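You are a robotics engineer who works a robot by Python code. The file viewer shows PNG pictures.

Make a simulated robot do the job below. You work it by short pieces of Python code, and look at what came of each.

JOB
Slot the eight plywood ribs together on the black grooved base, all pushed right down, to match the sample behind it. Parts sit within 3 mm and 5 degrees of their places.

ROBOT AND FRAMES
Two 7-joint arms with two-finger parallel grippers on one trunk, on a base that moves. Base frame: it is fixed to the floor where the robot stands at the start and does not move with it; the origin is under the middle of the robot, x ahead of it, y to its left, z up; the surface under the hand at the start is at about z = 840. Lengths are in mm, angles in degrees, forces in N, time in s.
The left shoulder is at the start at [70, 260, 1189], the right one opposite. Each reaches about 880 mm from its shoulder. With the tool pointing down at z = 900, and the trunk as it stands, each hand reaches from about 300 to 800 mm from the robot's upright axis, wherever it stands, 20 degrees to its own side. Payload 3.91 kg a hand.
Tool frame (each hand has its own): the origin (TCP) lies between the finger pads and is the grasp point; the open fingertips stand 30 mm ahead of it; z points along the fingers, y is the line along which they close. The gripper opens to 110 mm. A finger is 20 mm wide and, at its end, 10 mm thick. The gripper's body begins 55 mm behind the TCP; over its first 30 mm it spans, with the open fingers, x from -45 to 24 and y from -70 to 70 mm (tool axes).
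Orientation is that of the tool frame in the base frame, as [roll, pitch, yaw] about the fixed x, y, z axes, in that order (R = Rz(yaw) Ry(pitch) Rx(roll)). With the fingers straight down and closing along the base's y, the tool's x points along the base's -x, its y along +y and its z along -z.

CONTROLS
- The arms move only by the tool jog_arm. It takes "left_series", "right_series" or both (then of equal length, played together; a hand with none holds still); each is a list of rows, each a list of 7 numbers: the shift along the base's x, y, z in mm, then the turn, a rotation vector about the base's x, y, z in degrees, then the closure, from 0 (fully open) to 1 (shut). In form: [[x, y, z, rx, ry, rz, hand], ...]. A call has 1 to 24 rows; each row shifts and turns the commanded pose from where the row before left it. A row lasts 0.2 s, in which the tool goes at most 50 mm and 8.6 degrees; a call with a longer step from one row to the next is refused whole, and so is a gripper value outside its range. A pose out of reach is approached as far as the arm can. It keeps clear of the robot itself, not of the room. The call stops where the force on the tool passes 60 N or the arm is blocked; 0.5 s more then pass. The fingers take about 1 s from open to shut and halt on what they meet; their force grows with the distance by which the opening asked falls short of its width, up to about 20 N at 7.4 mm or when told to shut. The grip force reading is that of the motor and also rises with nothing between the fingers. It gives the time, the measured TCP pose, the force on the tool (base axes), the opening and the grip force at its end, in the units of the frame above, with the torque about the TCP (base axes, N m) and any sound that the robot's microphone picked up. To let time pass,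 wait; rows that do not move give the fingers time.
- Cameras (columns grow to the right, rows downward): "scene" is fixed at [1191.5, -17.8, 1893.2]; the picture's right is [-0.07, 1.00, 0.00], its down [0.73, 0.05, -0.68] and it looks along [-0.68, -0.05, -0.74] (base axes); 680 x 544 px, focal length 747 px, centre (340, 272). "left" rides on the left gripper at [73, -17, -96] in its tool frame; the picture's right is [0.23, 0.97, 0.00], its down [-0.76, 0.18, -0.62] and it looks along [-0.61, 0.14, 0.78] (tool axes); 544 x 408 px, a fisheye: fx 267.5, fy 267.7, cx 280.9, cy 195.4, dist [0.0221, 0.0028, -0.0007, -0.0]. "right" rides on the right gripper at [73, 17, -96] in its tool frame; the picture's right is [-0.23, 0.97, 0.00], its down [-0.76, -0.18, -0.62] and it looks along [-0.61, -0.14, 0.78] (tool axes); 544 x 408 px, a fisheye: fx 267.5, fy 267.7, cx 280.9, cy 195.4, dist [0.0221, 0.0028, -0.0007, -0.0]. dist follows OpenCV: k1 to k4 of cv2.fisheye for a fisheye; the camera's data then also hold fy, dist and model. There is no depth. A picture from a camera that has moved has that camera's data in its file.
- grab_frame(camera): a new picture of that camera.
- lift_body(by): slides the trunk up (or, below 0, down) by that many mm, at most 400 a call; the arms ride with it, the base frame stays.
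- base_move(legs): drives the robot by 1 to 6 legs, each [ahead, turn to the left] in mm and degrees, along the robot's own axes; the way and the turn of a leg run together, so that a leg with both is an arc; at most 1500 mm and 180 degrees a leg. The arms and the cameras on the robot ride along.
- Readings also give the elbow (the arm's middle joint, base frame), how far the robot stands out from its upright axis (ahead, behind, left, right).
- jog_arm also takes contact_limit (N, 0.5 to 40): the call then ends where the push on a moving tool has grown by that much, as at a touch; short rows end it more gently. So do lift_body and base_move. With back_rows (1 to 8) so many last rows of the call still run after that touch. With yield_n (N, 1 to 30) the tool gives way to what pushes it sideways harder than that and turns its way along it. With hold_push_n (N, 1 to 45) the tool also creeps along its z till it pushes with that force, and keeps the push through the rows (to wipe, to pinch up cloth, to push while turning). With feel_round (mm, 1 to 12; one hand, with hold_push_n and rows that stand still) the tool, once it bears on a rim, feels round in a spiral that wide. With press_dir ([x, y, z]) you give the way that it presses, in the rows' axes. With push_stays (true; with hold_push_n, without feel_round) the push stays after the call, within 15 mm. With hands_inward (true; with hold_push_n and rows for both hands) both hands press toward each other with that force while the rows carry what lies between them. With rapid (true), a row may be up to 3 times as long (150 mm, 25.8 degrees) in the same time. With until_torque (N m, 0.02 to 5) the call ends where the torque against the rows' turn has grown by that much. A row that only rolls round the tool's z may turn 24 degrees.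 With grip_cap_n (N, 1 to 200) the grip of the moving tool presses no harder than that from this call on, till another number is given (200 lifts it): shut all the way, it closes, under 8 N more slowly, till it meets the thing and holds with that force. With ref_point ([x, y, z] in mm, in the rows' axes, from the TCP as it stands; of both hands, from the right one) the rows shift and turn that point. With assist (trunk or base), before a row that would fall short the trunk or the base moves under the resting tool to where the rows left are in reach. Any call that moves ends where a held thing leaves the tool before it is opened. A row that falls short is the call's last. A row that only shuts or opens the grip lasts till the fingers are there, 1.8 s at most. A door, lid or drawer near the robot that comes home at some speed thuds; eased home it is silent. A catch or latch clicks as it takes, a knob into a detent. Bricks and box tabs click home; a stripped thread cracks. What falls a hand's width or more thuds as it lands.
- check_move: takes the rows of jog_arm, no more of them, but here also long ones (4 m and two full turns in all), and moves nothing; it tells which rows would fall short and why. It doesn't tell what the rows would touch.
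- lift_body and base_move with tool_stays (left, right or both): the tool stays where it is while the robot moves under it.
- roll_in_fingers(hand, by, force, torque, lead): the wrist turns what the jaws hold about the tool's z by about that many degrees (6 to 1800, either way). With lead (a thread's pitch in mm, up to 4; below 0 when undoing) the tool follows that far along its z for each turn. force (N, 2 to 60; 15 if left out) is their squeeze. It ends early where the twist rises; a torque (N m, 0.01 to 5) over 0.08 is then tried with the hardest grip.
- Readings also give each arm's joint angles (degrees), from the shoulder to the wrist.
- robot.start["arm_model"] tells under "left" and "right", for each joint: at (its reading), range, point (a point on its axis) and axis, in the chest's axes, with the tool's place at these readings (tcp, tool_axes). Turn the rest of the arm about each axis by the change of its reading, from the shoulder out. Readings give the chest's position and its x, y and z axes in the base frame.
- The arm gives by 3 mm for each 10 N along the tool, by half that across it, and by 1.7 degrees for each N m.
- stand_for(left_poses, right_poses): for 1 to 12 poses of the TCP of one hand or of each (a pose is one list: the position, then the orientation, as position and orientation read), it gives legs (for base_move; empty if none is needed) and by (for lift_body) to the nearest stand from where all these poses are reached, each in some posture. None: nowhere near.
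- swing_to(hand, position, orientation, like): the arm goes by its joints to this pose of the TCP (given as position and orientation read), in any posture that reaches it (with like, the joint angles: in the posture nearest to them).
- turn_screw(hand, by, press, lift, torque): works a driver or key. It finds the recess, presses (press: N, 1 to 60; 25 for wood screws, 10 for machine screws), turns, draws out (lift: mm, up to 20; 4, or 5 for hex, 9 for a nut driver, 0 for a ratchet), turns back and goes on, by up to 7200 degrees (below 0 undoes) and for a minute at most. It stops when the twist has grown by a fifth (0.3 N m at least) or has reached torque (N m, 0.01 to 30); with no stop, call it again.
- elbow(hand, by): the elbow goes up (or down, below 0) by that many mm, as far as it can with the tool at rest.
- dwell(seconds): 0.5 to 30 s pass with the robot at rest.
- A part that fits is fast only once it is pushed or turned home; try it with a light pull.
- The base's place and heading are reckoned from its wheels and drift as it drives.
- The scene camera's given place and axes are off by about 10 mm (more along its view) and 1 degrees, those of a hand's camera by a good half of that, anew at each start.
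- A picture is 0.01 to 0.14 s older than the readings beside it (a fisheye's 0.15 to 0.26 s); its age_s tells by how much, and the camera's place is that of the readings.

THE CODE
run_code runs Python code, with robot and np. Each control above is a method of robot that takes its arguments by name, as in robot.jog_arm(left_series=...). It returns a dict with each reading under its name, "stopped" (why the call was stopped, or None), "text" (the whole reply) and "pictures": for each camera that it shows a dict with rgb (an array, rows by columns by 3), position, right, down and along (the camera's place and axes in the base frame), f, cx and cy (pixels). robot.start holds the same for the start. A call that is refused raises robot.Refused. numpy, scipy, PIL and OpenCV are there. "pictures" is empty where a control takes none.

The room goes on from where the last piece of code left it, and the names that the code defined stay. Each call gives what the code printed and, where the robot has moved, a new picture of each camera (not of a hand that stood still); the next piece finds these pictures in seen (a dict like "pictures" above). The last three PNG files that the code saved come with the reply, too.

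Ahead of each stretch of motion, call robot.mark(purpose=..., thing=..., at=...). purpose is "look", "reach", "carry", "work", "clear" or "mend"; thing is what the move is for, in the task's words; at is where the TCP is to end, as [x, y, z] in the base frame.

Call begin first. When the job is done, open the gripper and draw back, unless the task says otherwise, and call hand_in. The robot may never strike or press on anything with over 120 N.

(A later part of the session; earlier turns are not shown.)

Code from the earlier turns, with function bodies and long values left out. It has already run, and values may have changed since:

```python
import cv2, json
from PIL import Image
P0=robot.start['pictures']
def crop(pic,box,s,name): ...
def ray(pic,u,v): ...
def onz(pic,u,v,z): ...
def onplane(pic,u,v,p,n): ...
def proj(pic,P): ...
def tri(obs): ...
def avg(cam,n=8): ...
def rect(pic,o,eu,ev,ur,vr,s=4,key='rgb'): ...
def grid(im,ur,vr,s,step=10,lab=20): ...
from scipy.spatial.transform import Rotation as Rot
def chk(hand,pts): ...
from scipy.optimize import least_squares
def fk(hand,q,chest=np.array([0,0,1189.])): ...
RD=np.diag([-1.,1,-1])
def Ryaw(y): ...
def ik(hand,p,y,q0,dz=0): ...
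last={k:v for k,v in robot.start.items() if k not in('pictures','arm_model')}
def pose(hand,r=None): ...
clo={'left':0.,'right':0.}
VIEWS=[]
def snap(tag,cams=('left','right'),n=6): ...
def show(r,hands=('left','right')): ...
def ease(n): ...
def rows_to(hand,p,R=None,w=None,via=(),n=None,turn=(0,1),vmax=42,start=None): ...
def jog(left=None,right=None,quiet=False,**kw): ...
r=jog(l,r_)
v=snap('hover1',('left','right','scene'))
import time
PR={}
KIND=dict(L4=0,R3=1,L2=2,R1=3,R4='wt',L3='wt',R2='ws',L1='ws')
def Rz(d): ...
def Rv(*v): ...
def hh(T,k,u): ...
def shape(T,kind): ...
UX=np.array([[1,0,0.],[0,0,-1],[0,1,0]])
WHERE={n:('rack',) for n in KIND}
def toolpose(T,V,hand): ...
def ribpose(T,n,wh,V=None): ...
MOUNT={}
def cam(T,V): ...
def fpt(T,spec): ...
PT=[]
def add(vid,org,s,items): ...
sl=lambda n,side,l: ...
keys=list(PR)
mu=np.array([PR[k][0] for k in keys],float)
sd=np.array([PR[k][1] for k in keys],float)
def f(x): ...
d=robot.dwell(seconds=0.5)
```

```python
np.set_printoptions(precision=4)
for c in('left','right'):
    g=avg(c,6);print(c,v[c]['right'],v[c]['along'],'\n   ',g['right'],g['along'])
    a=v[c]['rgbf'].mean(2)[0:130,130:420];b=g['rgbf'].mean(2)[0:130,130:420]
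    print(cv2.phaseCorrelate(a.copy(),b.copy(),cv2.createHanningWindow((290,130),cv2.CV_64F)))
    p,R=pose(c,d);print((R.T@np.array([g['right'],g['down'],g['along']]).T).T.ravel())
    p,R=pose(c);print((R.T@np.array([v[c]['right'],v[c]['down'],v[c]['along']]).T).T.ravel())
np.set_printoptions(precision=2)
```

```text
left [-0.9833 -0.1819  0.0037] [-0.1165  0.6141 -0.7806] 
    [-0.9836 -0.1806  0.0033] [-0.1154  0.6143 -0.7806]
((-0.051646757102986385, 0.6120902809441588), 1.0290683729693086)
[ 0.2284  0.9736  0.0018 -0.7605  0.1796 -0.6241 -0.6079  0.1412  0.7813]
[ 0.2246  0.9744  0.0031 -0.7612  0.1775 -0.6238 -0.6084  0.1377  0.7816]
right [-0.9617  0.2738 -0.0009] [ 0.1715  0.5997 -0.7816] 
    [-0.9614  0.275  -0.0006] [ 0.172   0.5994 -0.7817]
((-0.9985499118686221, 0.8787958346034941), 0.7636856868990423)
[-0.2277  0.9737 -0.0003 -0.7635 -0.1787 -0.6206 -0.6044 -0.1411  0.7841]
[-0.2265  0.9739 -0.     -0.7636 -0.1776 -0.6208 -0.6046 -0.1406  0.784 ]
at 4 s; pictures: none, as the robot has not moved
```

```python
last.update({k:v_ for k,v_ in d.items() if k!='pictures'})
def snap(tag,cams=('left','right'),n=6):
    out={}
    for c in cams:
        p=avg(c,n if c!='scene' else 2);p['cam']=c;p['tag']=tag;p['id']=len(VIEWS);p['where']=dict(WHERE);VIEWS.append(p);out[c]=p
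    stt=dict(last)
    for h in('left','right'):
        g=out[h] if h in out else robot.grab_frame(camera=h)['pictures'][h]
        stt[h+'_R']=Rot.from_matrix(np.array([g['right'],g['down'],g['along']]).T@MOUNT[h][1].T).as_matrix();stt[h+'_cp']=g['position']-stt[h+'_R']@MOUNT[h][0]
    for p in out.values(): p['state']=stt
    print('views',tag,{c:p['id'] for c,p in out.items()})
    return out
for c,s in(('left',1),('right',-1)):
    MOUNT[c]=(np.array([70.9,-17*s,-95.8]),Rot.from_matrix(np.array([[.228*s,.9737,0],[-.762,.1785*s,-.6225],[-.606,.142*s,.7826]]).T).as_matrix())
for i0 in(0,3):
    for i in range(i0,i0+3):
        for h,g in(('left',VIEWS[i0]),('right',VIEWS[i0+1])):
            stt=VIEWS[i]['state'];stt[h+'_R']=Rot.from_matrix(np.array([g['right'],g['down'],g['along']]).T@MOUNT[h][1].T).as_matrix();stt[h+'_cp']=g['position']-stt[h+'_R']@MOUNT[h][0]
snap('hover1b')
for V in VIEWS:
    if V['cam']!='scene': h=V['cam'];print(h,V['state'][h+'_cp']-V['state'][h+'_position'],Rot.from_matrix(V['state'][h+'_R']).as_euler('xyz',degrees=True))
def pkey(V,hand): return f"p{hand}{V['state']['time_s']}"
def toolpose(T,V,hand):
    p=np.array(V['state'][hand+'_position'],float);R=V['state'][hand+'_R'];k=pkey(V,hand)
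    if k+'.x' in T: return p+[T[k+'.x'],T[k+'.y'],T[k+'.z']],Rv(T[k+'.rx'],T[k+'.ry'],T[k+'.rz'])@R
    return p,R
def cam(T,V):
    c=V['cam']
    if c=='scene': R=np.array([V['right'],V['down'],V['along']]).T;p=np.array(V['position'],float)
    else:
        p1,R1=toolpose(T,V,c);p=p1+R1@MOUNT[c][0];R=R1@MOUNT[c][1]
    p=p+R@[T[c+'.tx'],T[c+'.ty'],T[c+'.tz']];R=R@Rv(T[c+'.rx'],T[c+'.ry'],T[c+'.rz'])
    s=1+T[c+'.f']/100
    o=dict(position=p,right=R[:,0],down=R[:,1],along=R[:,2],f=V['f']*s,cx=V['cx']+T.get(c+'.cx',0),cy=V['cy']+T.get(c+'.cy',0),rgb=V['rgb'],rgbf=V['rgbf'])
    if 'model' in V:o.update(model=V['model'],fy=V['fy']*s,dist=V['dist'])
    return o
res=least_squares(f,np.zeros(len(keys)),max_nfev=8);TH=dict(zip(keys,mu+res.x*sd))
e=res.fun[:2*len(PT)]*.5;print('rms',e.std(),abs(e).max())
print('; '.join(f'{k} {TH[k]:.2f}' for k in keys[:33]))
def rays(C,q):
    x=(q[:,0]-C['cx'])/C['f'];y=(q[:,1]-C['cy'])/C.get('fy',C['f'])
    if 'model' in C:
        td=np.hypot(x,y);t=td.copy();k=C['dist']
        for _ in range(6): t=td/(1+k[0]*t**2+k[1]*t**4+k[2]*t**6+k[3]*t**8)
        s=np.sin(t)/np.maximum(td,1e-9);d=np.c_[x*s,y*s,np.cos(t)]
    else: d=np.c_[x,y,np.ones(len(x))];d/=np.linalg.norm(d,axis=1)[:,None]
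    return d@np.array([C['right'],C['down'],C['along']])
def box(x0,x1,y0,y1): return np.array([(x0,y0),(x1,y0),(x1,y1),(x0,y1)],float)
def solids(T,V):
    O={}
    for n,wh in V['where'].items():
        if wh is None: continue
        p,R=ribpose(T,n,wh,V);O[n]=(p,R,[shape(T,KIND[n])],T['t']/2)
    rings=[box(-T['B.hx'],T['B.hx'],-T['B.hy'],T['B.hy'])]
    for k in range(4):
        a=T['a0']-k*T['da']+T['gend'];y=(k-1.5)*T['pb'];rings.append(box(-a,a,y-T['gw']/2,y+T['gw']/2))
    O['B']=(np.array([T['B.x'],T['B.y'],(T['B.z']+T['table.z'])/2]),Rz(T['B.yaw']),rings,(T['B.z']-T['table.z'])/2)
    an=np.arange(8)*np.pi/4;cir=np.c_[np.cos(an),np.sin(an)]*T['boltr']
    O['bolts']=(np.array([T['B.x'],T['B.y'],T['B.z']+T['boltz']-.2]),Rz(T['B.yaw']),[cir+[i*T['bolt'],j*T['bolty']] for i in(-1,1) for j in(-1,1)],.2)
    L=T['rack.hl'];h=T['rack.z']-T['table.z'];P=[(-L,-h),(L,-h),(L,0)]
    for i in(1.5,.5,-.5,-1.5):
        x=i*T['rack.p'];w=T['rgw']/2;P+=[(x+w,0),(x+w,-T['rdepth']),(x-w,-T['rdepth']),(x-w,0)]
    P=np.array(P+[(-L,0)])
    for o in('RL','RR'): O[o]=(np.array([T[o+'.x'],T[o+'.y'],T['rack.z']]),Rz(T[o+'.yaw'])@UX,[P],T['rack.hw'])
    return O
def blockers(T,V):
    O={}
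    for h in('left','right'):
        p,R=toolpose(T,V,h);w=V['state'][h+'_grip_width']/2;own=V['cam']==h;m=1.2 if own else 3
        for s in(-1,1):
            O[f'{h}f{s}']=(p+R@[0,s*(w+5.5),17.5],R,[box(-10-m,10+m,-5.5-m*.6,5.5+m*.6)],12.5+m)
            O[f'{h}g{s}']=(p+R@[0,s*(w+7.5),-25],R,[box(-15-m,15+m,-7.5-m*.6,7.5+m*.6)],32+m)
        if not own:
            O[h+'b']=(p+R@[0,0,-200],R,[box(-62,62,-78,78)],150);O[h+'c']=(p+R@[0,0,-115],R,[box(0,105,-45,45)],40)
    return O
def cast(O,o,D):
    N=len(D);best=np.full(N,1e9);lab=np.zeros(N,int)
    for j,(n,(p,R,rings,ht)) in enumerate(O.items()):
        oo=R.T@(o-p);d=D@R;d[np.abs(d)<1e-9]=1e-9
        A=np.vstack(rings);B=np.vstack([np.roll(r,-1,0) for r in rings])
        lo=np.r_[A.min(0)-.01,-ht];hi=np.r_[A.max(0)+.01,ht]
        t1=(lo-oo)/d;t2=(hi-oo)/d;tn=np.minimum(t1,t2).max(1);tf=np.maximum(t1,t2).min(1)
        ix=np.where((tn<tf)&(tn>0)&(tn<best))[0]
        if not len(ix): continue
        d=d[ix];tn=tn[ix];tf=tf[ix];q=oo[:2]+d[:,:2]*tn[:,None];E=B-A
        den=d[:,0,None]*E[:,1]-d[:,1,None]*E[:,0];den[np.abs(den)<1e-12]=1e-12
        wx=A[:,0]-q[:,0,None];wy=A[:,1]-q[:,1,None]
        t=(wx*E[:,1]-wy*E[:,0])/den;s=(wx*d[:,1,None]-wy*d[:,0,None])/den
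        hit=(t>0)&(s>=0)&(s<1);ins=hit.sum(1)%2==1
        t=np.where(hit,t,1e9);ei=t.argmin(1);tm=t.min(1)+tn
        tt=np.where(ins,tn,np.where(tm<tf,tm,2e9))
        side=np.ones(len(A),int) if n in KIND or n=='bolts' else 1+(np.abs(E[:,0])>np.abs(E[:,1]))
        if n=='B': side[4:]=3
        l=np.where(ins,0,side[ei])
        if n=='B':
            g=(~ins)&(tt>1e9)&(np.abs(q[:,0])<hi[0]-1)&(np.abs(q[:,1])<hi[1]-1);tt[g]=tf[g];l[g]=3
        if n=='bolts': l[:]=0
        l=l+4*(j+1) if not n.startswith(('left','right')) else l*0-1
        ok=tt<best[ix];best[ix[ok]]=tt[ok];lab[ix[ok]]=l[ok]
    return best,lab
def edges(s):
    p,R,rings,ht=s;A=np.vstack(rings);B=np.vstack([np.roll(r,-1,0) for r in rings]);o=np.ones((len(A),1))*ht
    return np.vstack([np.c_[A,o],np.c_[A,-o],np.c_[A,-o]])@R.T+p,np.vstack([np.c_[B,o],np.c_[B,-o],np.c_[A,o]])@R.T+p
BODY={'left':[(0,290),(48,226),(150,248),(290,272),(470,283),(500,345),(544,400),(544,408),(0,408)],'right':[(0,408),(55,340),(82,273),(250,261),(400,238),(485,217),(525,280),(544,300),(544,408)]}
MASK={}
for c in BODY:
    m=np.zeros((408,544),np.uint8);cv2.circle(m,(281,195),292,1,-1);cv2.fillPoly(m,[np.array(BODY[c])],0);m[:3]=0;m[:,:3]=0;m[:,-3:]=0;MASK[c]=m
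MASK['scene']=np.ones((544,680),np.uint8)
def samples(T,V,step=5,only=None):
    C=cam(T,V);O=solids(T,V);OO={**O,**blockers(T,V)};out=[];off=0;AA=[];BB=[]
    for n,s in O.items():
        A,B=edges(s);AA.append(A);BB.append(B)
        if only is None or n in only:
            L=np.linalg.norm(proj(C,A)-proj(C,B),axis=1)
            for i in np.where(L>(1.0 if n=='bolts' else 2.0))[0]:
                k=max(1,int(L[i]/step));out+=[(off+i,(j+.5)/k,n) for j in range(k)]
        off+=len(A)
    A=np.vstack(AA);B=np.vstack(BB);ei=np.array([o[0] for o in out]);fr=np.array([o[1] for o in out]);nm=np.array([o[2] for o in out])
    P=A[ei]+(B[ei]-A[ei])*fr[:,None];q=proj(C,P);tg=proj(C,P+(B[ei]-A[ei])*1e-3)-q;tg/=np.linalg.norm(tg,axis=1)[:,None]
    M=MASK[V['cam']];ok=(q[:,0]>1)&(q[:,1]>1)&(q[:,0]<M.shape[1]-1)&(q[:,1]<M.shape[0]-1)
    ok[ok]=M[q[ok,1].astype(int),q[ok,0].astype(int)]>0
    D=P-C['position'];dist=np.linalg.norm(D,axis=1);dep,_=cast(OO,C['position'],D/dist[:,None]);ok&=dep>dist-.3
    return dict(ei=ei[ok],fr=fr[ok],nm=nm[ok],q=q[ok],tg=tg[ok],P=P[ok]),C,OO
def overlay(T,V,box_,s,name,M=None):
    Sm,C,OO=samples(T,V,1.5);im=Image.fromarray(V['rgb']).crop(box_);im=np.array(im.resize((int(im.width*s),int(im.height*s)),Image.BICUBIC))
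    for q in Sm['q']: cv2.circle(im,tuple(((q-box_[:2])*s*8-4).astype(int).tolist()),6,(0,255,0),-1,cv2.LINE_AA,3)
    Image.fromarray(im).save(name)
PR['boltr']=(3,1);PR['bolty']=(100,2);TH['boltr']=3.;TH['bolty']=TH['bolt'];TH['table.z']=TH['rack.z']-18
overlay(TH,VIEWS[6],(20,0,450,230),3,'a.png');overlay(TH,VIEWS[7],(0,0,400,280),3,'b.png');overlay(TH,VIEWS[2],(100,280,580,480),3,'c.png')
```

```text
views hover1b {'left': 6, 'right': 7}
left [-2.26  0.77 -0.44] [ 179.98    0.04 -179.89]
right [-2.47  0.29 -0.46] [-179.97    0.03  179.96]
left [-2.24  0.77  0.94] [179.75   0.13 -92.7 ]
right [-1.94 -0.05 -0.28] [-179.93    0.08  -92.71]
left [-2.21  0.79  0.94] [179.78   0.14 -92.78]
right [-1.99  0.01 -0.29] [-179.95    0.07  -92.78]
rms 0.2654518652188228 0.7590705671852902
scene.tx -1.33; scene.rx -0.14; scene.ty -1.45; scene.ry -0.14; scene.tz -4.81; scene.rz 0.60; scene.f -0.00; left.tx 6.09; left.rx -0.18; left.ty 0.65; left.ry -0.10; left.tz 6.53; left.rz 0.57; left.f -0.01; right.tx 2.56; right.rx 0.69; right.ty 1.72; right.ry -0.24; right.tz -1.06; right.rz 0.32; right.f -0.03; B.x 450.69; B.y -63.06; B.yaw -3.46; RL.x 496.05; RL.y 186.32; RL.yaw -3.14; RR.x 465.74; RR.y -313.81; RR.yaw -3.36; B.z 862.69; rack.z 863.28; table.z 840.00
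at 4 s; pictures: a.png, b.png, c.png
```

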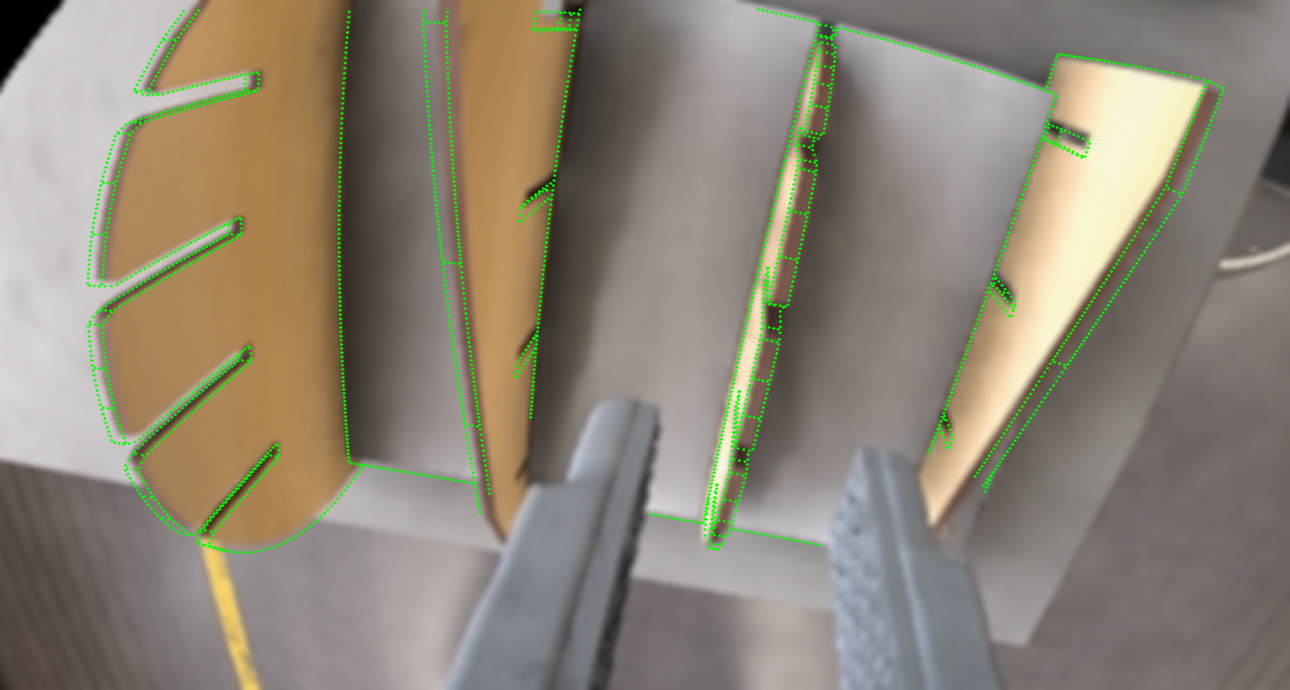

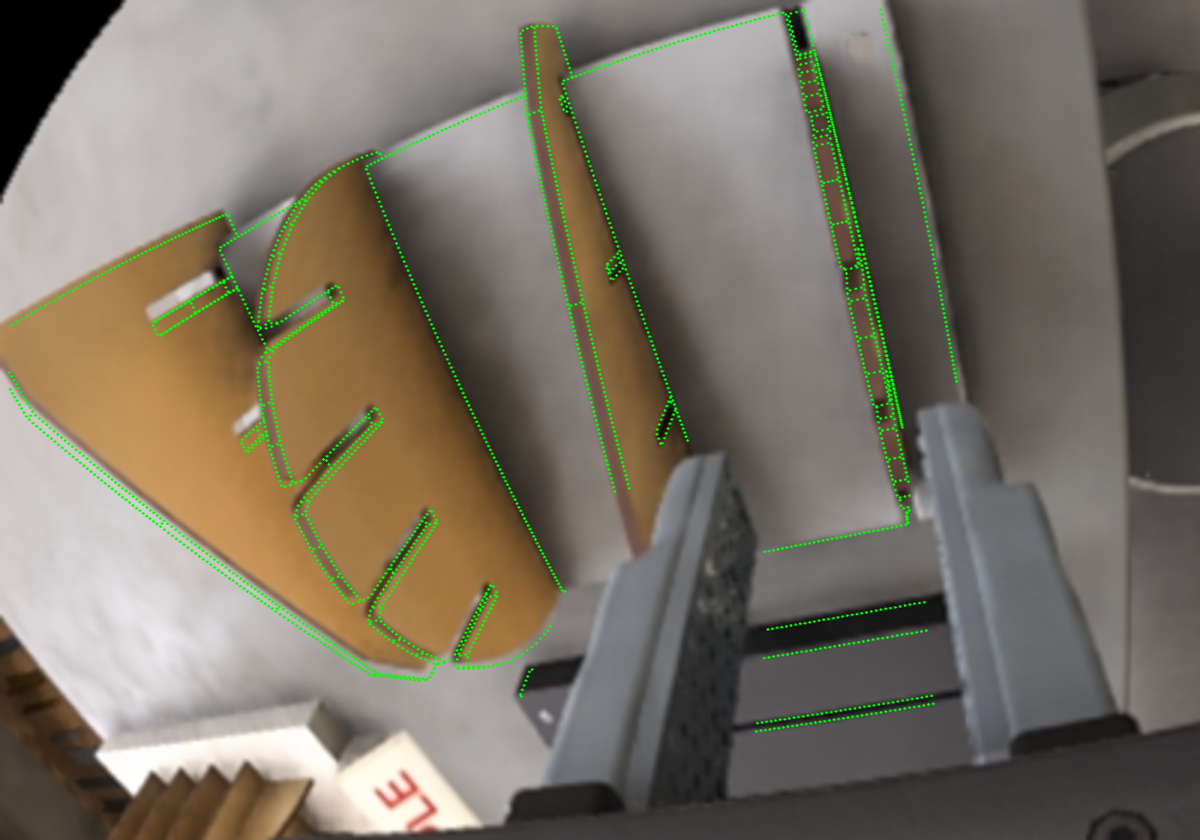

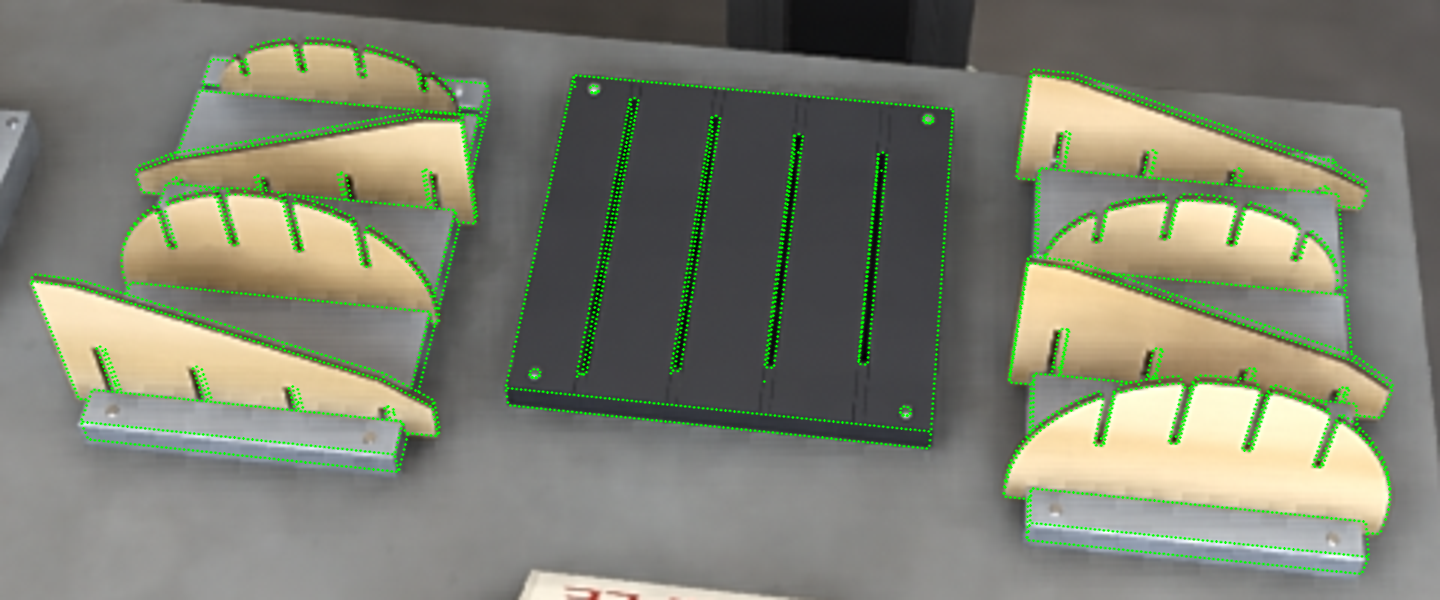

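```python
_shape0=shape
def shape(T,kind):
    P=_shape0(T,kind)
    if not isinstance(kind,int): P[np.isclose(P[:,0],T['wl']),0]=T['wl2']
    return P
PR['wl']=(96,2);PR['wl2']=(102,2);TH['wl']=96.3;TH['wl2']=102.
for n in('R4','L3','L1'):TH[n+'.rack.u']-=2.8
TH['R2.rack.u']+=2.8
from scipy.ndimage import gaussian_filter1d,map_coordinates
SIG={'left':1.0,'right':0.85,'scene':0.55}
def measure(T,V,rng=2.,step=4,only=None,hw=3.):
    Sm,C,OO=samples(T,V,step,only);q=Sm['q'];tg=Sm['tg'];nr=np.c_[-tg[:,1],tg[:,0]];N=len(q)
    ds=.2;s=(np.arange(-int((hw+2)/ds),int((hw+2)/ds))+.5)*ds;tl=np.array([-1.2,0,1.2])
    Q=q[:,None,None]+nr[:,None,None]*s[None,None,:,None]+tg[:,None,None]*tl[None,:,None,None]
    _,lab=cast(OO,C['position'],rays(C,Q.reshape(-1,2)));lab=lab.reshape(N,3,len(s))
    ns=int(rng/ds);core=np.abs(s)<hw;nc=core.sum();s2=(np.arange(-nc//2-ns,nc//2+ns)+.5)*ds
    Q=q[:,None,None]+nr[:,None,None]*s2[None,None,:,None]+tg[:,None,None]*np.array([-1,0,1.])[None,:,None,None]
    if 'spl' not in V:
        from scipy.ndimage import spline_filter
        V['spl']=[spline_filter(V['rgbf'][...,c]) for c in range(3)]
    I=np.stack([map_coordinates(V['spl'][c],[Q[...,1]-.5,Q[...,0]-.5],prefilter=False,mode='nearest').mean(1) for c in range(3)],-1)
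    idx=np.arange(2*ns+1)[:,None]+np.arange(nc);sh=np.zeros(N);sg=np.full(N,np.inf)
    for i in range(N):
        u=np.unique(lab[i])
        if u[0]<0 or len(u)<2: continue
        A=gaussian_filter1d((lab[i][None]==u[:,None,None]).mean(1),SIG[V['cam']]/ds,axis=1,mode='nearest')[:,core].T
        if len(np.unique(lab[i][1][np.abs(s)<.3]))<2: continue
        Y=I[i][idx];Y=Y-Y.mean(1,keepdims=True)
        G=np.linalg.solve(A.T@A+.03*np.eye(len(u)),A.T)
        c=np.einsum('ln,snc->slc',G,Y);e=((Y-np.einsum('nl,slc->snc',A,c))**2).sum((1,2))+.03*(c**2).sum((1,2))
        tot=(Y**2).sum((1,2));j=(e/(tot+nc*6)+.01*((np.arange(2*ns+1)-ns)*ds)**2).argmin()
        while 0<j<2*ns and min(e[j-1],e[j+1])<e[j]: j+=1 if e[j+1]<e[j-1] else -1
        if j in(0,2*ns): continue
        cu=e[j-1]+e[j+1]-2*e[j]
        if cu<=0 or e[j]>.3*tot[j]: continue
        sh[i]=(j-ns+.5*(e[j-1]-e[j+1])/cu)*ds;sg[i]=np.sqrt(.2**2+(e[j]/6+15)/(cu/2/ds**2))
    ok=sg<.9
    return dict(ei=Sm['ei'][ok],fr=Sm['fr'][ok],nm=Sm['nm'][ok],q=(q+nr*sh[:,None])[ok],nr=nr[ok],sg=sg[ok],sh=sh[ok])
def resid(T,V,M):
    E=[edges(s) for s in solids(T,V).values()];A=np.vstack([e[0] for e in E])[M['ei']];B=np.vstack([e[1] for e in E])[M['ei']]
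    return ((proj(cam(T,V),A+(B-A)*M['fr'][:,None])-M['q'])*M['nr']).sum(1)
class Spy(dict):
    def __getitem__(s,k): s.used.add(k);return dict.__getitem__(s,k)
    def get(s,k,d=None): return s[k] if k in s else d
def ensure(V):
    hs={V['cam']}|{w[1] for w in V['where'].values() if w and w[0]=='hand'}
    for h in hs-{'scene'}:
        k=pkey(V,h)
        for a in 'xyz':
            if k+'.'+a not in PR: PR[k+'.'+a]=(0,.45);PR[k+'.r'+a]=(0,.08);TH[k+'.'+a]=0.;TH[k+'.r'+a]=0.
LIN={}
def linearize(V,rng,only=None):
    ensure(V);M=measure(TH,V,rng,only=only);T=Spy(TH);T.used=set();r0=resid(T,V,M);ks=sorted(T.used);J=[]
    for k in ks:
        T2=dict(TH);T2[k]+=1e-3;J.append((resid(T2,V,M)-r0)/1e-3)
    LIN[V['id']]=dict(M=M,r0=r0,J=np.array(J).T,ks=ks,x0=np.array([TH[k] for k in ks]))
EXTRA=[]
def solve(scale=2.,infl=2.5):
    global COV,KEYS
    KEYS=list(PR);ix={k:i for i,k in enumerate(KEYS)};mu=np.array([PR[k][0] for k in KEYS],float);sd=np.array([PR[k][1] for k in KEYS],float);x=np.array([TH[k] for k in KEYS])
    for it in range(10):
        H=np.diag(1/sd**2);g=(x-mu)/sd**2
        for L in LIN.values():
            ii=[ix[k] for k in L['ks']];r=L['r0']+L['J']@(x[ii]-L['x0']);L['r']=r;sg=L['M']['sg']
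            w=1/(sg*infl)**2/(1+(r/sg/(scale*(3 if it<2 else 1)))**2)
            H[np.ix_(ii,ii)]+=L['J'].T@(L['J']*w[:,None]);g[ii]+=L['J'].T@(w*r)
        for co,val,s in EXTRA:
            a=np.zeros(len(x))
            for k,c in co.items():a[ix[k]]=c
            H+=np.outer(a,a)/s**2;g+=a*(a@x-val)/s**2
        x=x-np.linalg.solve(H,g)
    COV=np.linalg.inv(H);TH.update(zip(KEYS,x.tolist()))
def fit(ids,rngs=(3,2,1.4),only=None):
    for rng in rngs:
        for i in ids: linearize(VIEWS[i],rng,only)
        solve()
    print('fit',{i:(len(LIN[i]['r']),round(float(1.48*np.median(abs(LIN[i]['r']))),2)) for i in ids})
def rep(*pre):
    s=np.sqrt(np.diag(COV));print('; '.join(f'{k} {TH[k]:.2f}±{c:.2f}' for k,c in zip(KEYS,s) if not pre or k.startswith(pre)))
t0=time.time();fit([0,1,2,6,7],(3,3,2,1.4));print(time.time()-t0);rep()
overlay(TH,VIEWS[6],(20,0,450,230),3,'a.png');overlay(TH,VIEWS[7],(0,0,400,280),3,'b.png');overlay(TH,VIEWS[0],(0,0,420,260),3,'c.png')
```

```text
fit {0: (1128, 0.2), 1: (568, 0.13), 2: (1517, 0.18), 6: (686, 0.17), 7: (662, 0.17)}
14.864497900009155
scene.tx -9.57±1.58; scene.rx 0.07±0.06; scene.ty 4.10±2.37; scene.ry 0.20±0.07; scene.tz -6.72±3.01; scene.rz 0.35±0.05; scene.f -0.06±0.14; left.tx 5.78±0.51; left.rx -0.20±0.07; left.ty 1.04±1.88; left.ry 0.07±0.08; left.tz 5.82±2.33; left.rz 0.42±0.08; left.f 0.00±0.11; right.tx 1.23±0.54; right.rx 0.45±0.08; right.ty 1.09±1.89; right.ry 0.13±0.09; right.tz 0.04±2.34; right.rz 0.20±0.08; right.f -0.02±0.11; B.x 451.39±0.39; B.y -62.83±0.38; B.yaw -3.28±0.08; RL.x 495.82±0.52; RL.y 185.38±0.52; RL.yaw -3.36±0.09; RR.x 467.42±0.47; RR.y -314.05±0.45; RR.yaw -3.24±0.08; B.z 862.72±2.95; rack.z 862.74±2.95; table.z 844.00±2.95; t 3.82±0.04; sw 4.74±0.07; gw 4.85±0.09; rgw 3.98±0.12; rdepth 13.81±0.29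; tab 14.32±0.54; pa 35.99±0.06; pb 49.97±0.07; a0 96.10±0.20; da 8.01±0.09; H0 110.28±0.56; dH 19.91±0.07; wl 96.17±0.15; gend -0.02±0.30; rack.hw 85.26±0.11; rack.hl 130.34±0.18; rack.p 70.00±0.09; B.hx 110.41±0.15; B.hy 114.88±0.15; bolt 100.08±0.22; boltz 0.90±0.32; ch 1.12±0.20; chd 3.81±0.85; sc 0.02±0.29; wt.hi 111.42±0.63; wt.lo 27.30±0.59; ws.hi 94.71±0.46; ws.lo 18.78±0.60; wtop 0.23±0.55; L4.rack.u -0.11±0.15; L4.rack.n -0.07±0.19; L4.rack.lean 0.01±0.12; L4.rack.yaw -0.09±0.08; R3.rack.u -0.16±0.11; R3.rack.n -0.17±0.20; R3.rack.lean 0.06±0.14; R3.rack.yaw -0.01±0.08; L2.rack.u -0.13±0.16; L2.rack.n 0.05±0.19; L2.rack.lean -0.13±0.16; L2.rack.yaw -0.06±0.07; R1.rack.u -0.32±0.25; R1.rack.n -0.09±0.21; R1.rack.lean -0.29±0.23; R1.rack.yaw -0.00±0.09; R4.rack.u 0.04±0.15; R4.rack.n -0.15±0.19; R4.rack.lean -0.00±0.15; R4.rack.yaw 0.04±0.08; L3.rack.u -0.11±0.16; L3.rack.n -0.09±0.18; L3.rack.lean 0.01±0.15; L3.rack.yaw 0.00±0.08; R2.rack.u -0.14±0.18; R2.rack.n -0.26±0.17; R2.rack.lean 0.08±0.18; R2.rack.yaw 0.01±0.08; L1.rack.u -0.19±0.15; L1.rack.n -0.13±0.18; L1.rack.lean -0.16±0.16; L1.rack.yaw 0.07±0.09; boltr 3.62±0.13; bolty 99.88±0.19; wl2 101.99±0.28; pleft0.0.x -0.02±0.44; pleft0.0.rx -0.01±0.07; pleft0.0.y 0.01±0.45; pleft0.0.ry 0.01±0.07; pleft0.0.z -0.00±0.36; pleft0.0.rz -0.05±0.06; pright0.0.x 0.06±0.44; pright0.0.rx 0.01±0.07; pright0.0.y 0.00±0.44; pright0.0.ry -0.01±0.07; pright0.0.z -0.19±0.38; pright0.0.rz 0.03±0.06; pleft4.0.x -0.04±0.44; pleft4.0.rx 0.01±0.07; pleft4.0.y 0.04±0.44; pleft4.0.ry 0.01±0.07; pleft4.0.z -0.03±0.36; pleft4.0.rz 0.05±0.06; pright4.0.x -0.01±0.44; pright4.0.rx -0.02±0.07; pright4.0.y -0.05±0.44; pright4.0.ry -0.01±0.07; pright4.0.z 0.19±0.38; pright4.0.rz -0.03±0.06
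at 4 s; pictures: a.png, b.png, c.png
```

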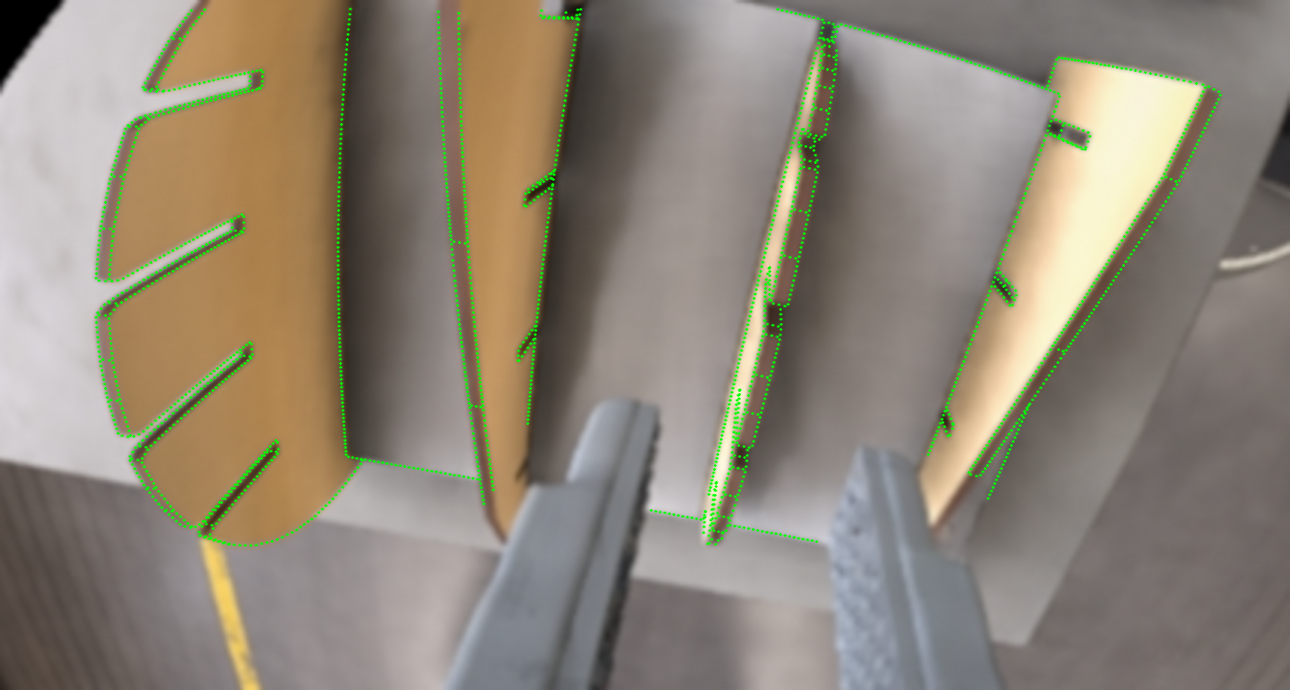

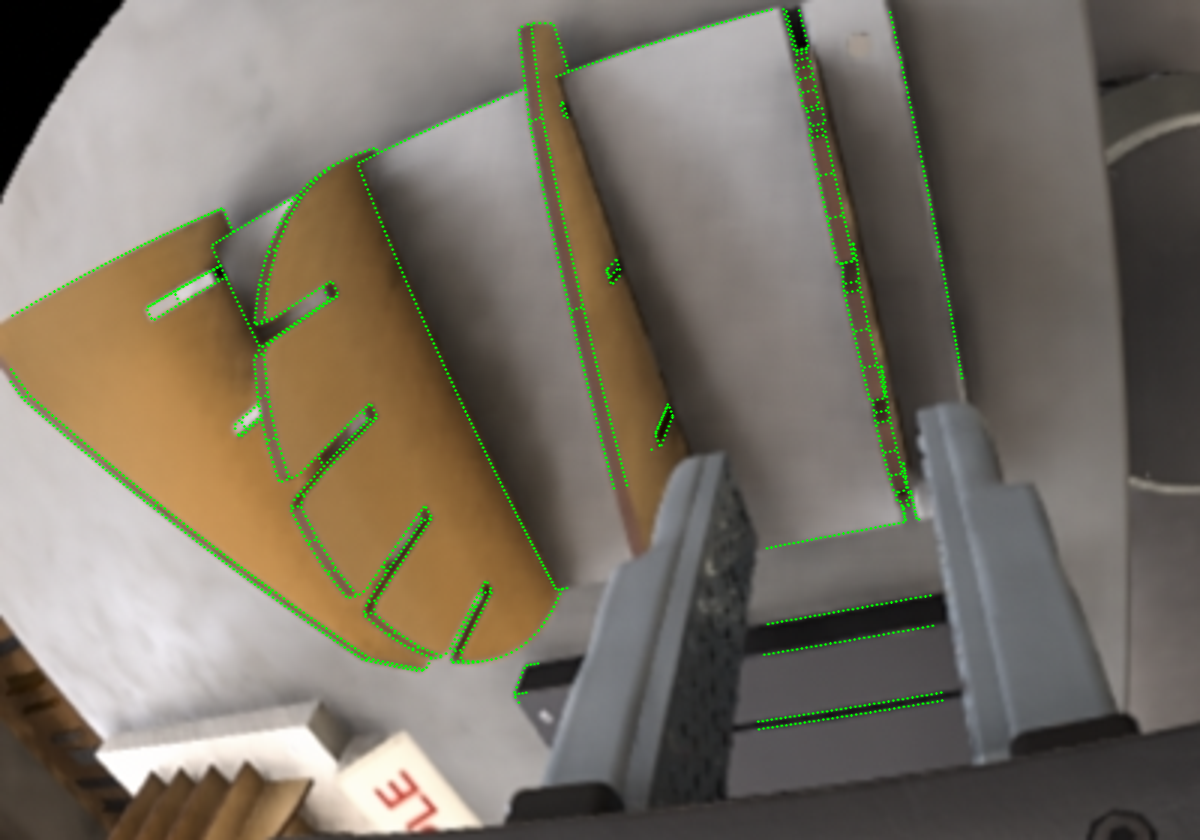

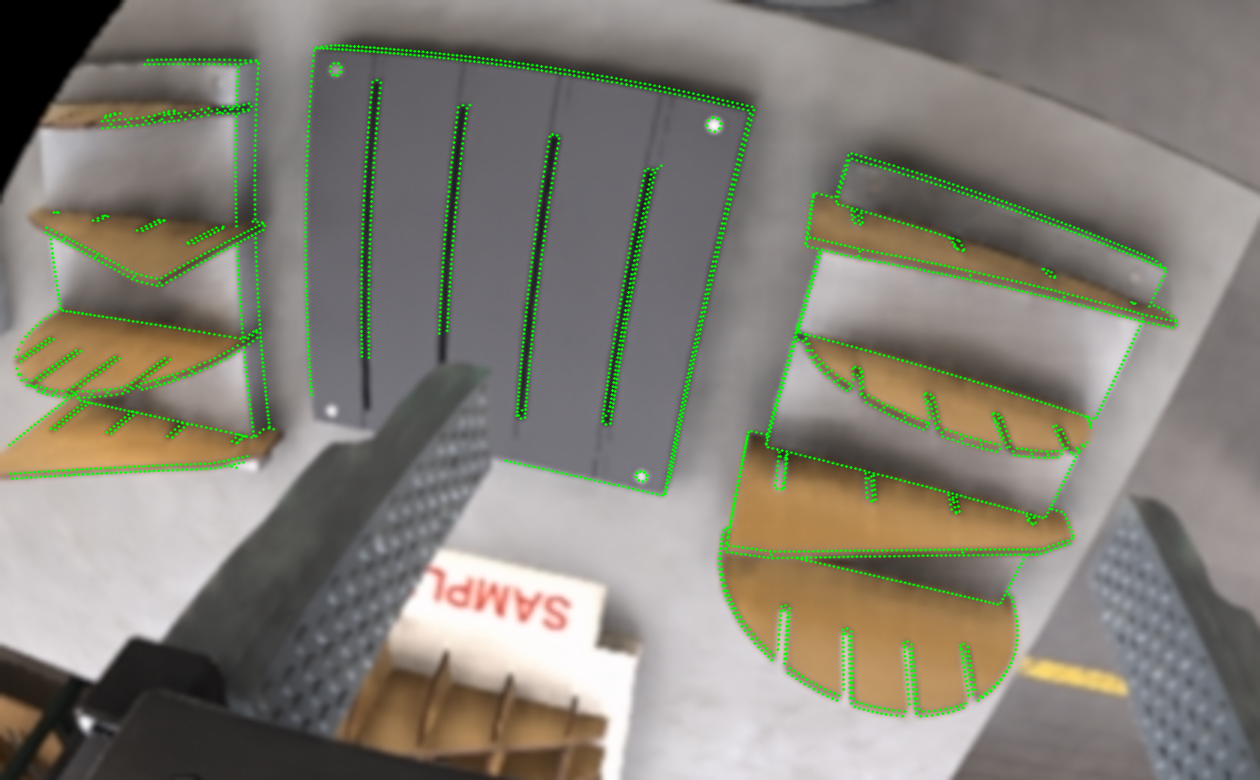

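```python
for n in KIND:
    PR[n+'.rack.u']=(0,.3);PR[n+'.rack.n']=(0,.15);PR[n+'.rack.lean']=(0,.3);PR[n+'.rack.yaw']=(0,.05)
EXTRA[:]=[({'B.yaw':1,'RL.yaw':-1},0,.04),({'B.yaw':1,'RR.yaw':-1},0,.04)]
PR['table.z']=(840,3);PR['t']=(4,.03);PR['rgw']=(4.6,.05);PR['tab']=(14,.3);PR['rdepth']=(14,.3)
solve();rep('B.','RL','RR','rack.z','left','right')
def graspT(n,h,yaw=90,u=0):
    p,R=ribpose(TH,n,('rack',));return p+R@[u,h,0],Ryaw(yaw+TH['B.yaw'])
def where_tool(hand,V):
    p,R=toolpose(TH,V,hand);return p,Rot.from_matrix(R@RD).as_euler('xyz',degrees=True)
def cur(hand):
    g=robot.grab_frame(camera=hand)['pictures'][hand]
    return np.array(last[hand+'_position'],float),Rot.from_matrix(np.array([g['right'],g['down'],g['along']]).T@MOUNT[hand][1].T).as_matrix()
p,R=graspT('L2',72);print(p)
robot.mark(purpose='reach',thing='160 mm round plywood rib',at=p.round(1).tolist())
jog(left=rows_to('left',p,R,18,n=6,start=cur('left')))
v=snap('L2 pre',('left',));fit([v['left']['id']]);print(where_tool('left',v['left']),graspT('L2',72)[0],v['left']['state']['left_cp']);rep(pkey(v['left'],'left'),'left')
overlay(TH,v['left'],(20,0,520,280),2.5,'a.png')
```

```text
left.tx 5.74±0.51; left.rx -0.20±0.07; left.ty -0.10±1.43; left.ry 0.09±0.08; left.tz 7.19±1.75; left.rz 0.40±0.08; left.f 0.01±0.11; right.tx 1.17±0.54; right.rx 0.45±0.08; right.ty 0.02±1.42; right.ry 0.13±0.09; right.tz 1.43±1.76; right.rz 0.22±0.08; right.f -0.03±0.11; B.x 451.46±0.39; B.y -62.84±0.38; B.yaw -3.27±0.08; RL.x 495.81±0.52; RL.y 185.40±0.51; RL.yaw -3.31±0.08; RR.x 467.50±0.47; RR.y -314.15±0.45; RR.yaw -3.25±0.08; B.z 860.87±2.15; rack.z 861.08±2.15; B.hx 110.50±0.15; B.hy 114.91±0.15
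[460.76 187.41 919.03]
t 5.6 stopped None
  left [461.8, 187.9, 918.5] [-179.8, 0.1, -93.2] F [-0.7, 0.6, -0.3] T [0.01, 0.04, 0.01] w 19.2 0.1
   ["left joints allow a turn about the tool's z of: [80.0, -260.0]"]
views L2 pre {'left': 8}
fit {8: (800, 0.22)}
(array([461.76, 187.44, 919.28]), array([-0.15, -0.23, 86.81])) [460.58 187.89 918.83] [459.63 186.29 919.37]
left.tx 6.25±0.44; left.rx -0.24±0.06; left.ty 0.03±1.40; left.ry 0.05±0.07; left.tz 6.72±1.72; left.rz 0.35±0.07; left.f 0.00±0.10; pleft5.6.x -0.04±0.32; pleft5.6.rx 0.07±0.06; pleft5.6.y -0.46±0.32; pleft5.6.ry -0.04±0.05; pleft5.6.z 0.78±0.30; pleft5.6.rz -0.03±0.05
at 6 s; pictures: scene, left, a.png
```

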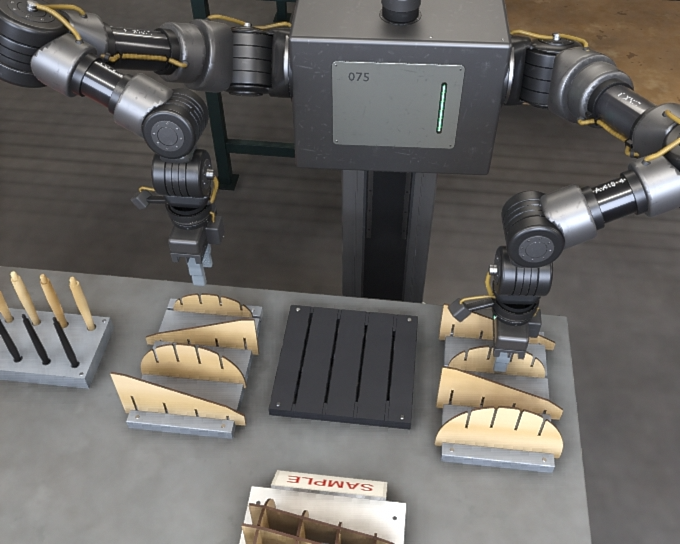

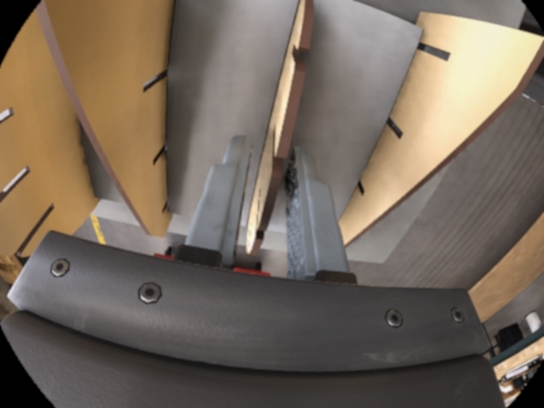

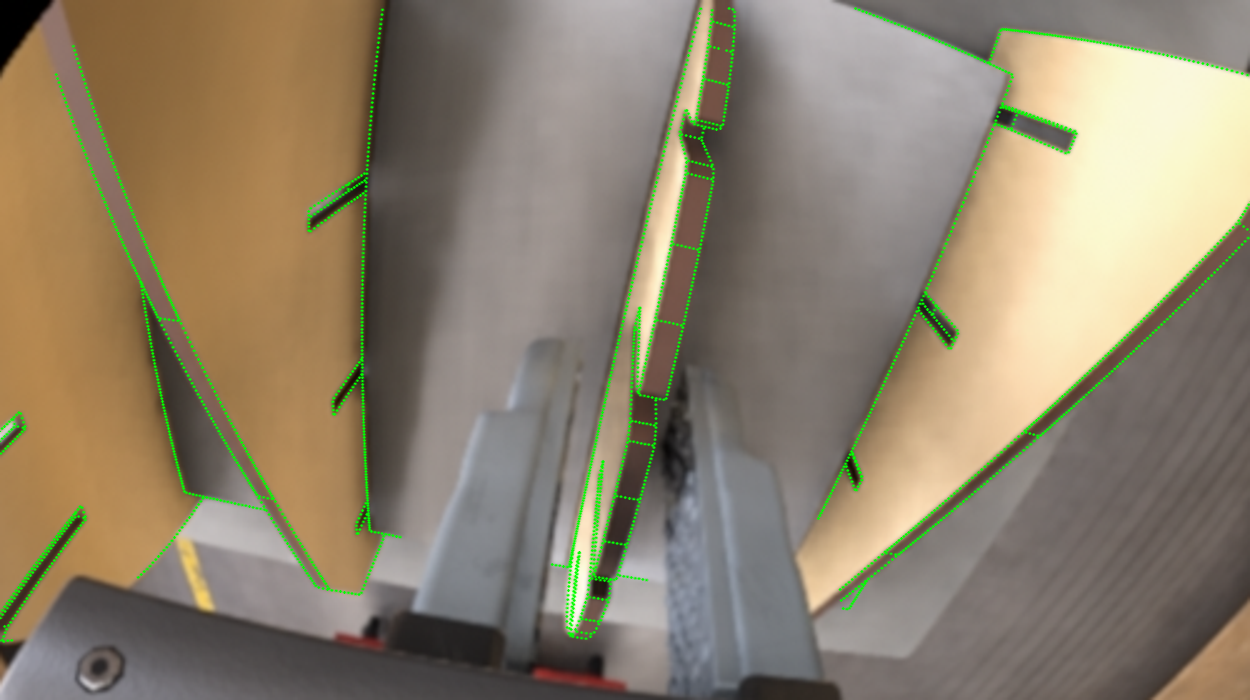

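```python
rep('pleft')
print(robot.grab_frame(camera='left')['pictures']['left']['position'],v['left']['position'])
p,R=graspT('L2',72);pt,Rt=toolpose(TH,v['left'],'left');dp=p-pt;dp[2]=0;rv=Rot.from_matrix(R@Rt.T).as_rotvec(degrees=True);print(dp,rv)
jog(left=[[*dp,*rv,0.9],[0,0,0,0,0,0,1]])
v=snap('L2 shut',('left',));fit([v['left']['id']]);print(where_tool('left',v['left']),graspT('L2',72)[0],v['left']['state']['left_cp']);rep(pkey(v['left'],'left'),'left')
overlay(TH,v['left'],(20,0,520,280),2.5,'a.png')
```

```text
pleft0.0.x -0.16±0.44; pleft0.0.rx 0.02±0.06; pleft0.0.y 0.14±0.44; pleft0.0.ry 0.05±0.06; pleft0.0.z -0.23±0.33; pleft0.0.rz -0.06±0.05; pleft4.0.x 0.12±0.32; pleft4.0.rx -0.01±0.06; pleft4.0.y 0.63±0.32; pleft4.0.ry 0.02±0.05; pleft4.0.z -0.59±0.28; pleft4.0.rz 0.09±0.05; pleft5.6.x -0.04±0.32; pleft5.6.rx 0.07±0.06; pleft5.6.y -0.46±0.32; pleft5.6.ry -0.04±0.05; pleft5.6.z 0.78±0.30; pleft5.6.rz -0.03±0.05
[ 472.5  114.3 1015. ] [ 472.5  114.3 1015. ]
[-1.18  0.45  0.  ] [-0.22  0.16 -0.06]
t 6.3 stopped None
  left [460.4, 188.4, 920.4] [179.8, -0.4, -93.2] F [0.3, -0.3, 0.4] T [-0.02, -0.03, -0.03] w 3.3 20.2
   ["left joints allow a turn about the tool's z of: [80.0, -260.0]"]
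views L2 shut {'left': 9}
fit {9: (468, 0.28)}
(array([460.85, 187.86, 921.17]), array([ 0.18,  0.28, 86.82])) [460.37 188.08 918.68] [458.7  186.53 920.71]
left.tx 6.04±0.42; left.rx -0.22±0.05; left.ty 0.18±1.39; left.ry 0.14±0.07; left.tz 6.47±1.71; left.rz 0.36±0.07; left.f -0.01±0.09; pleft6.3.x 0.45±0.26; pleft6.3.rx -0.02±0.05; pleft6.3.y -0.54±0.26; pleft6.3.ry 0.13±0.06; pleft6.3.z 0.77±0.25; pleft6.3.rz 0.05±0.04
at 6 s; pictures: scene, left, a.png
```

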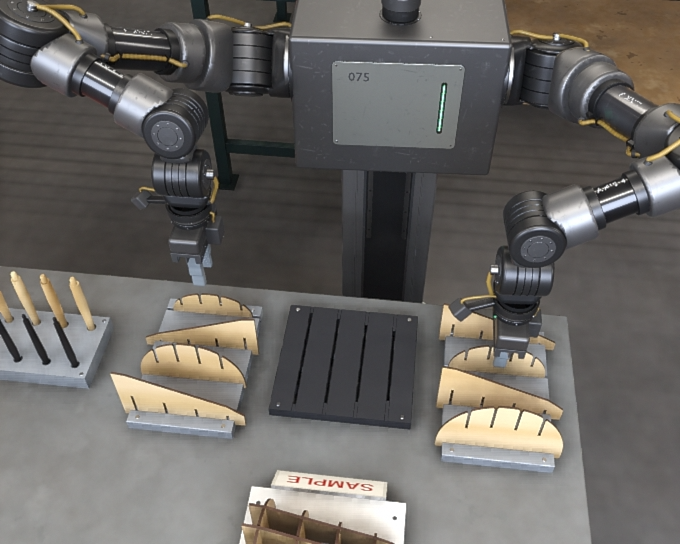

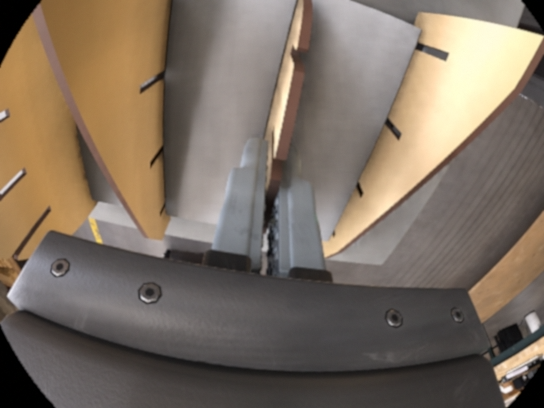

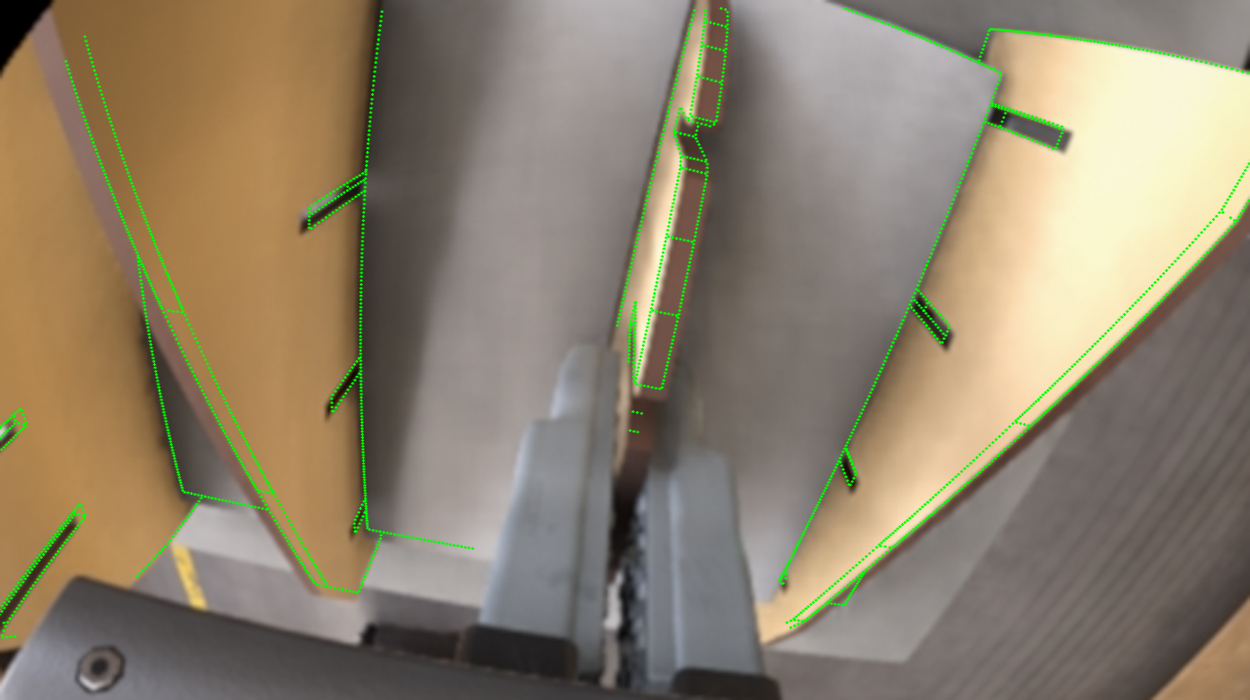

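```python
g=avg('right',6);s_=avg('scene',2);g2=avg('left',6)
def dif(a,b,box_,s,name):
    A=a['rgbf'].mean(2);B=b['rgbf'].mean(2);B=B*A.mean()/B.mean()
    crop(np.clip(np.dstack([A,B,B]),0,255).astype(np.uint8),box_,s,name)
dif(VIEWS[7],g,(0,0,400,280),3,'a.png');dif(VIEWS[5],s_,(100,280,580,480),3,'b.png');dif(VIEWS[8],g2,(0,0,544,280),2.5,'c.png')
```

```text
at 6 s; pictures: a.png, b.png, c.png
```

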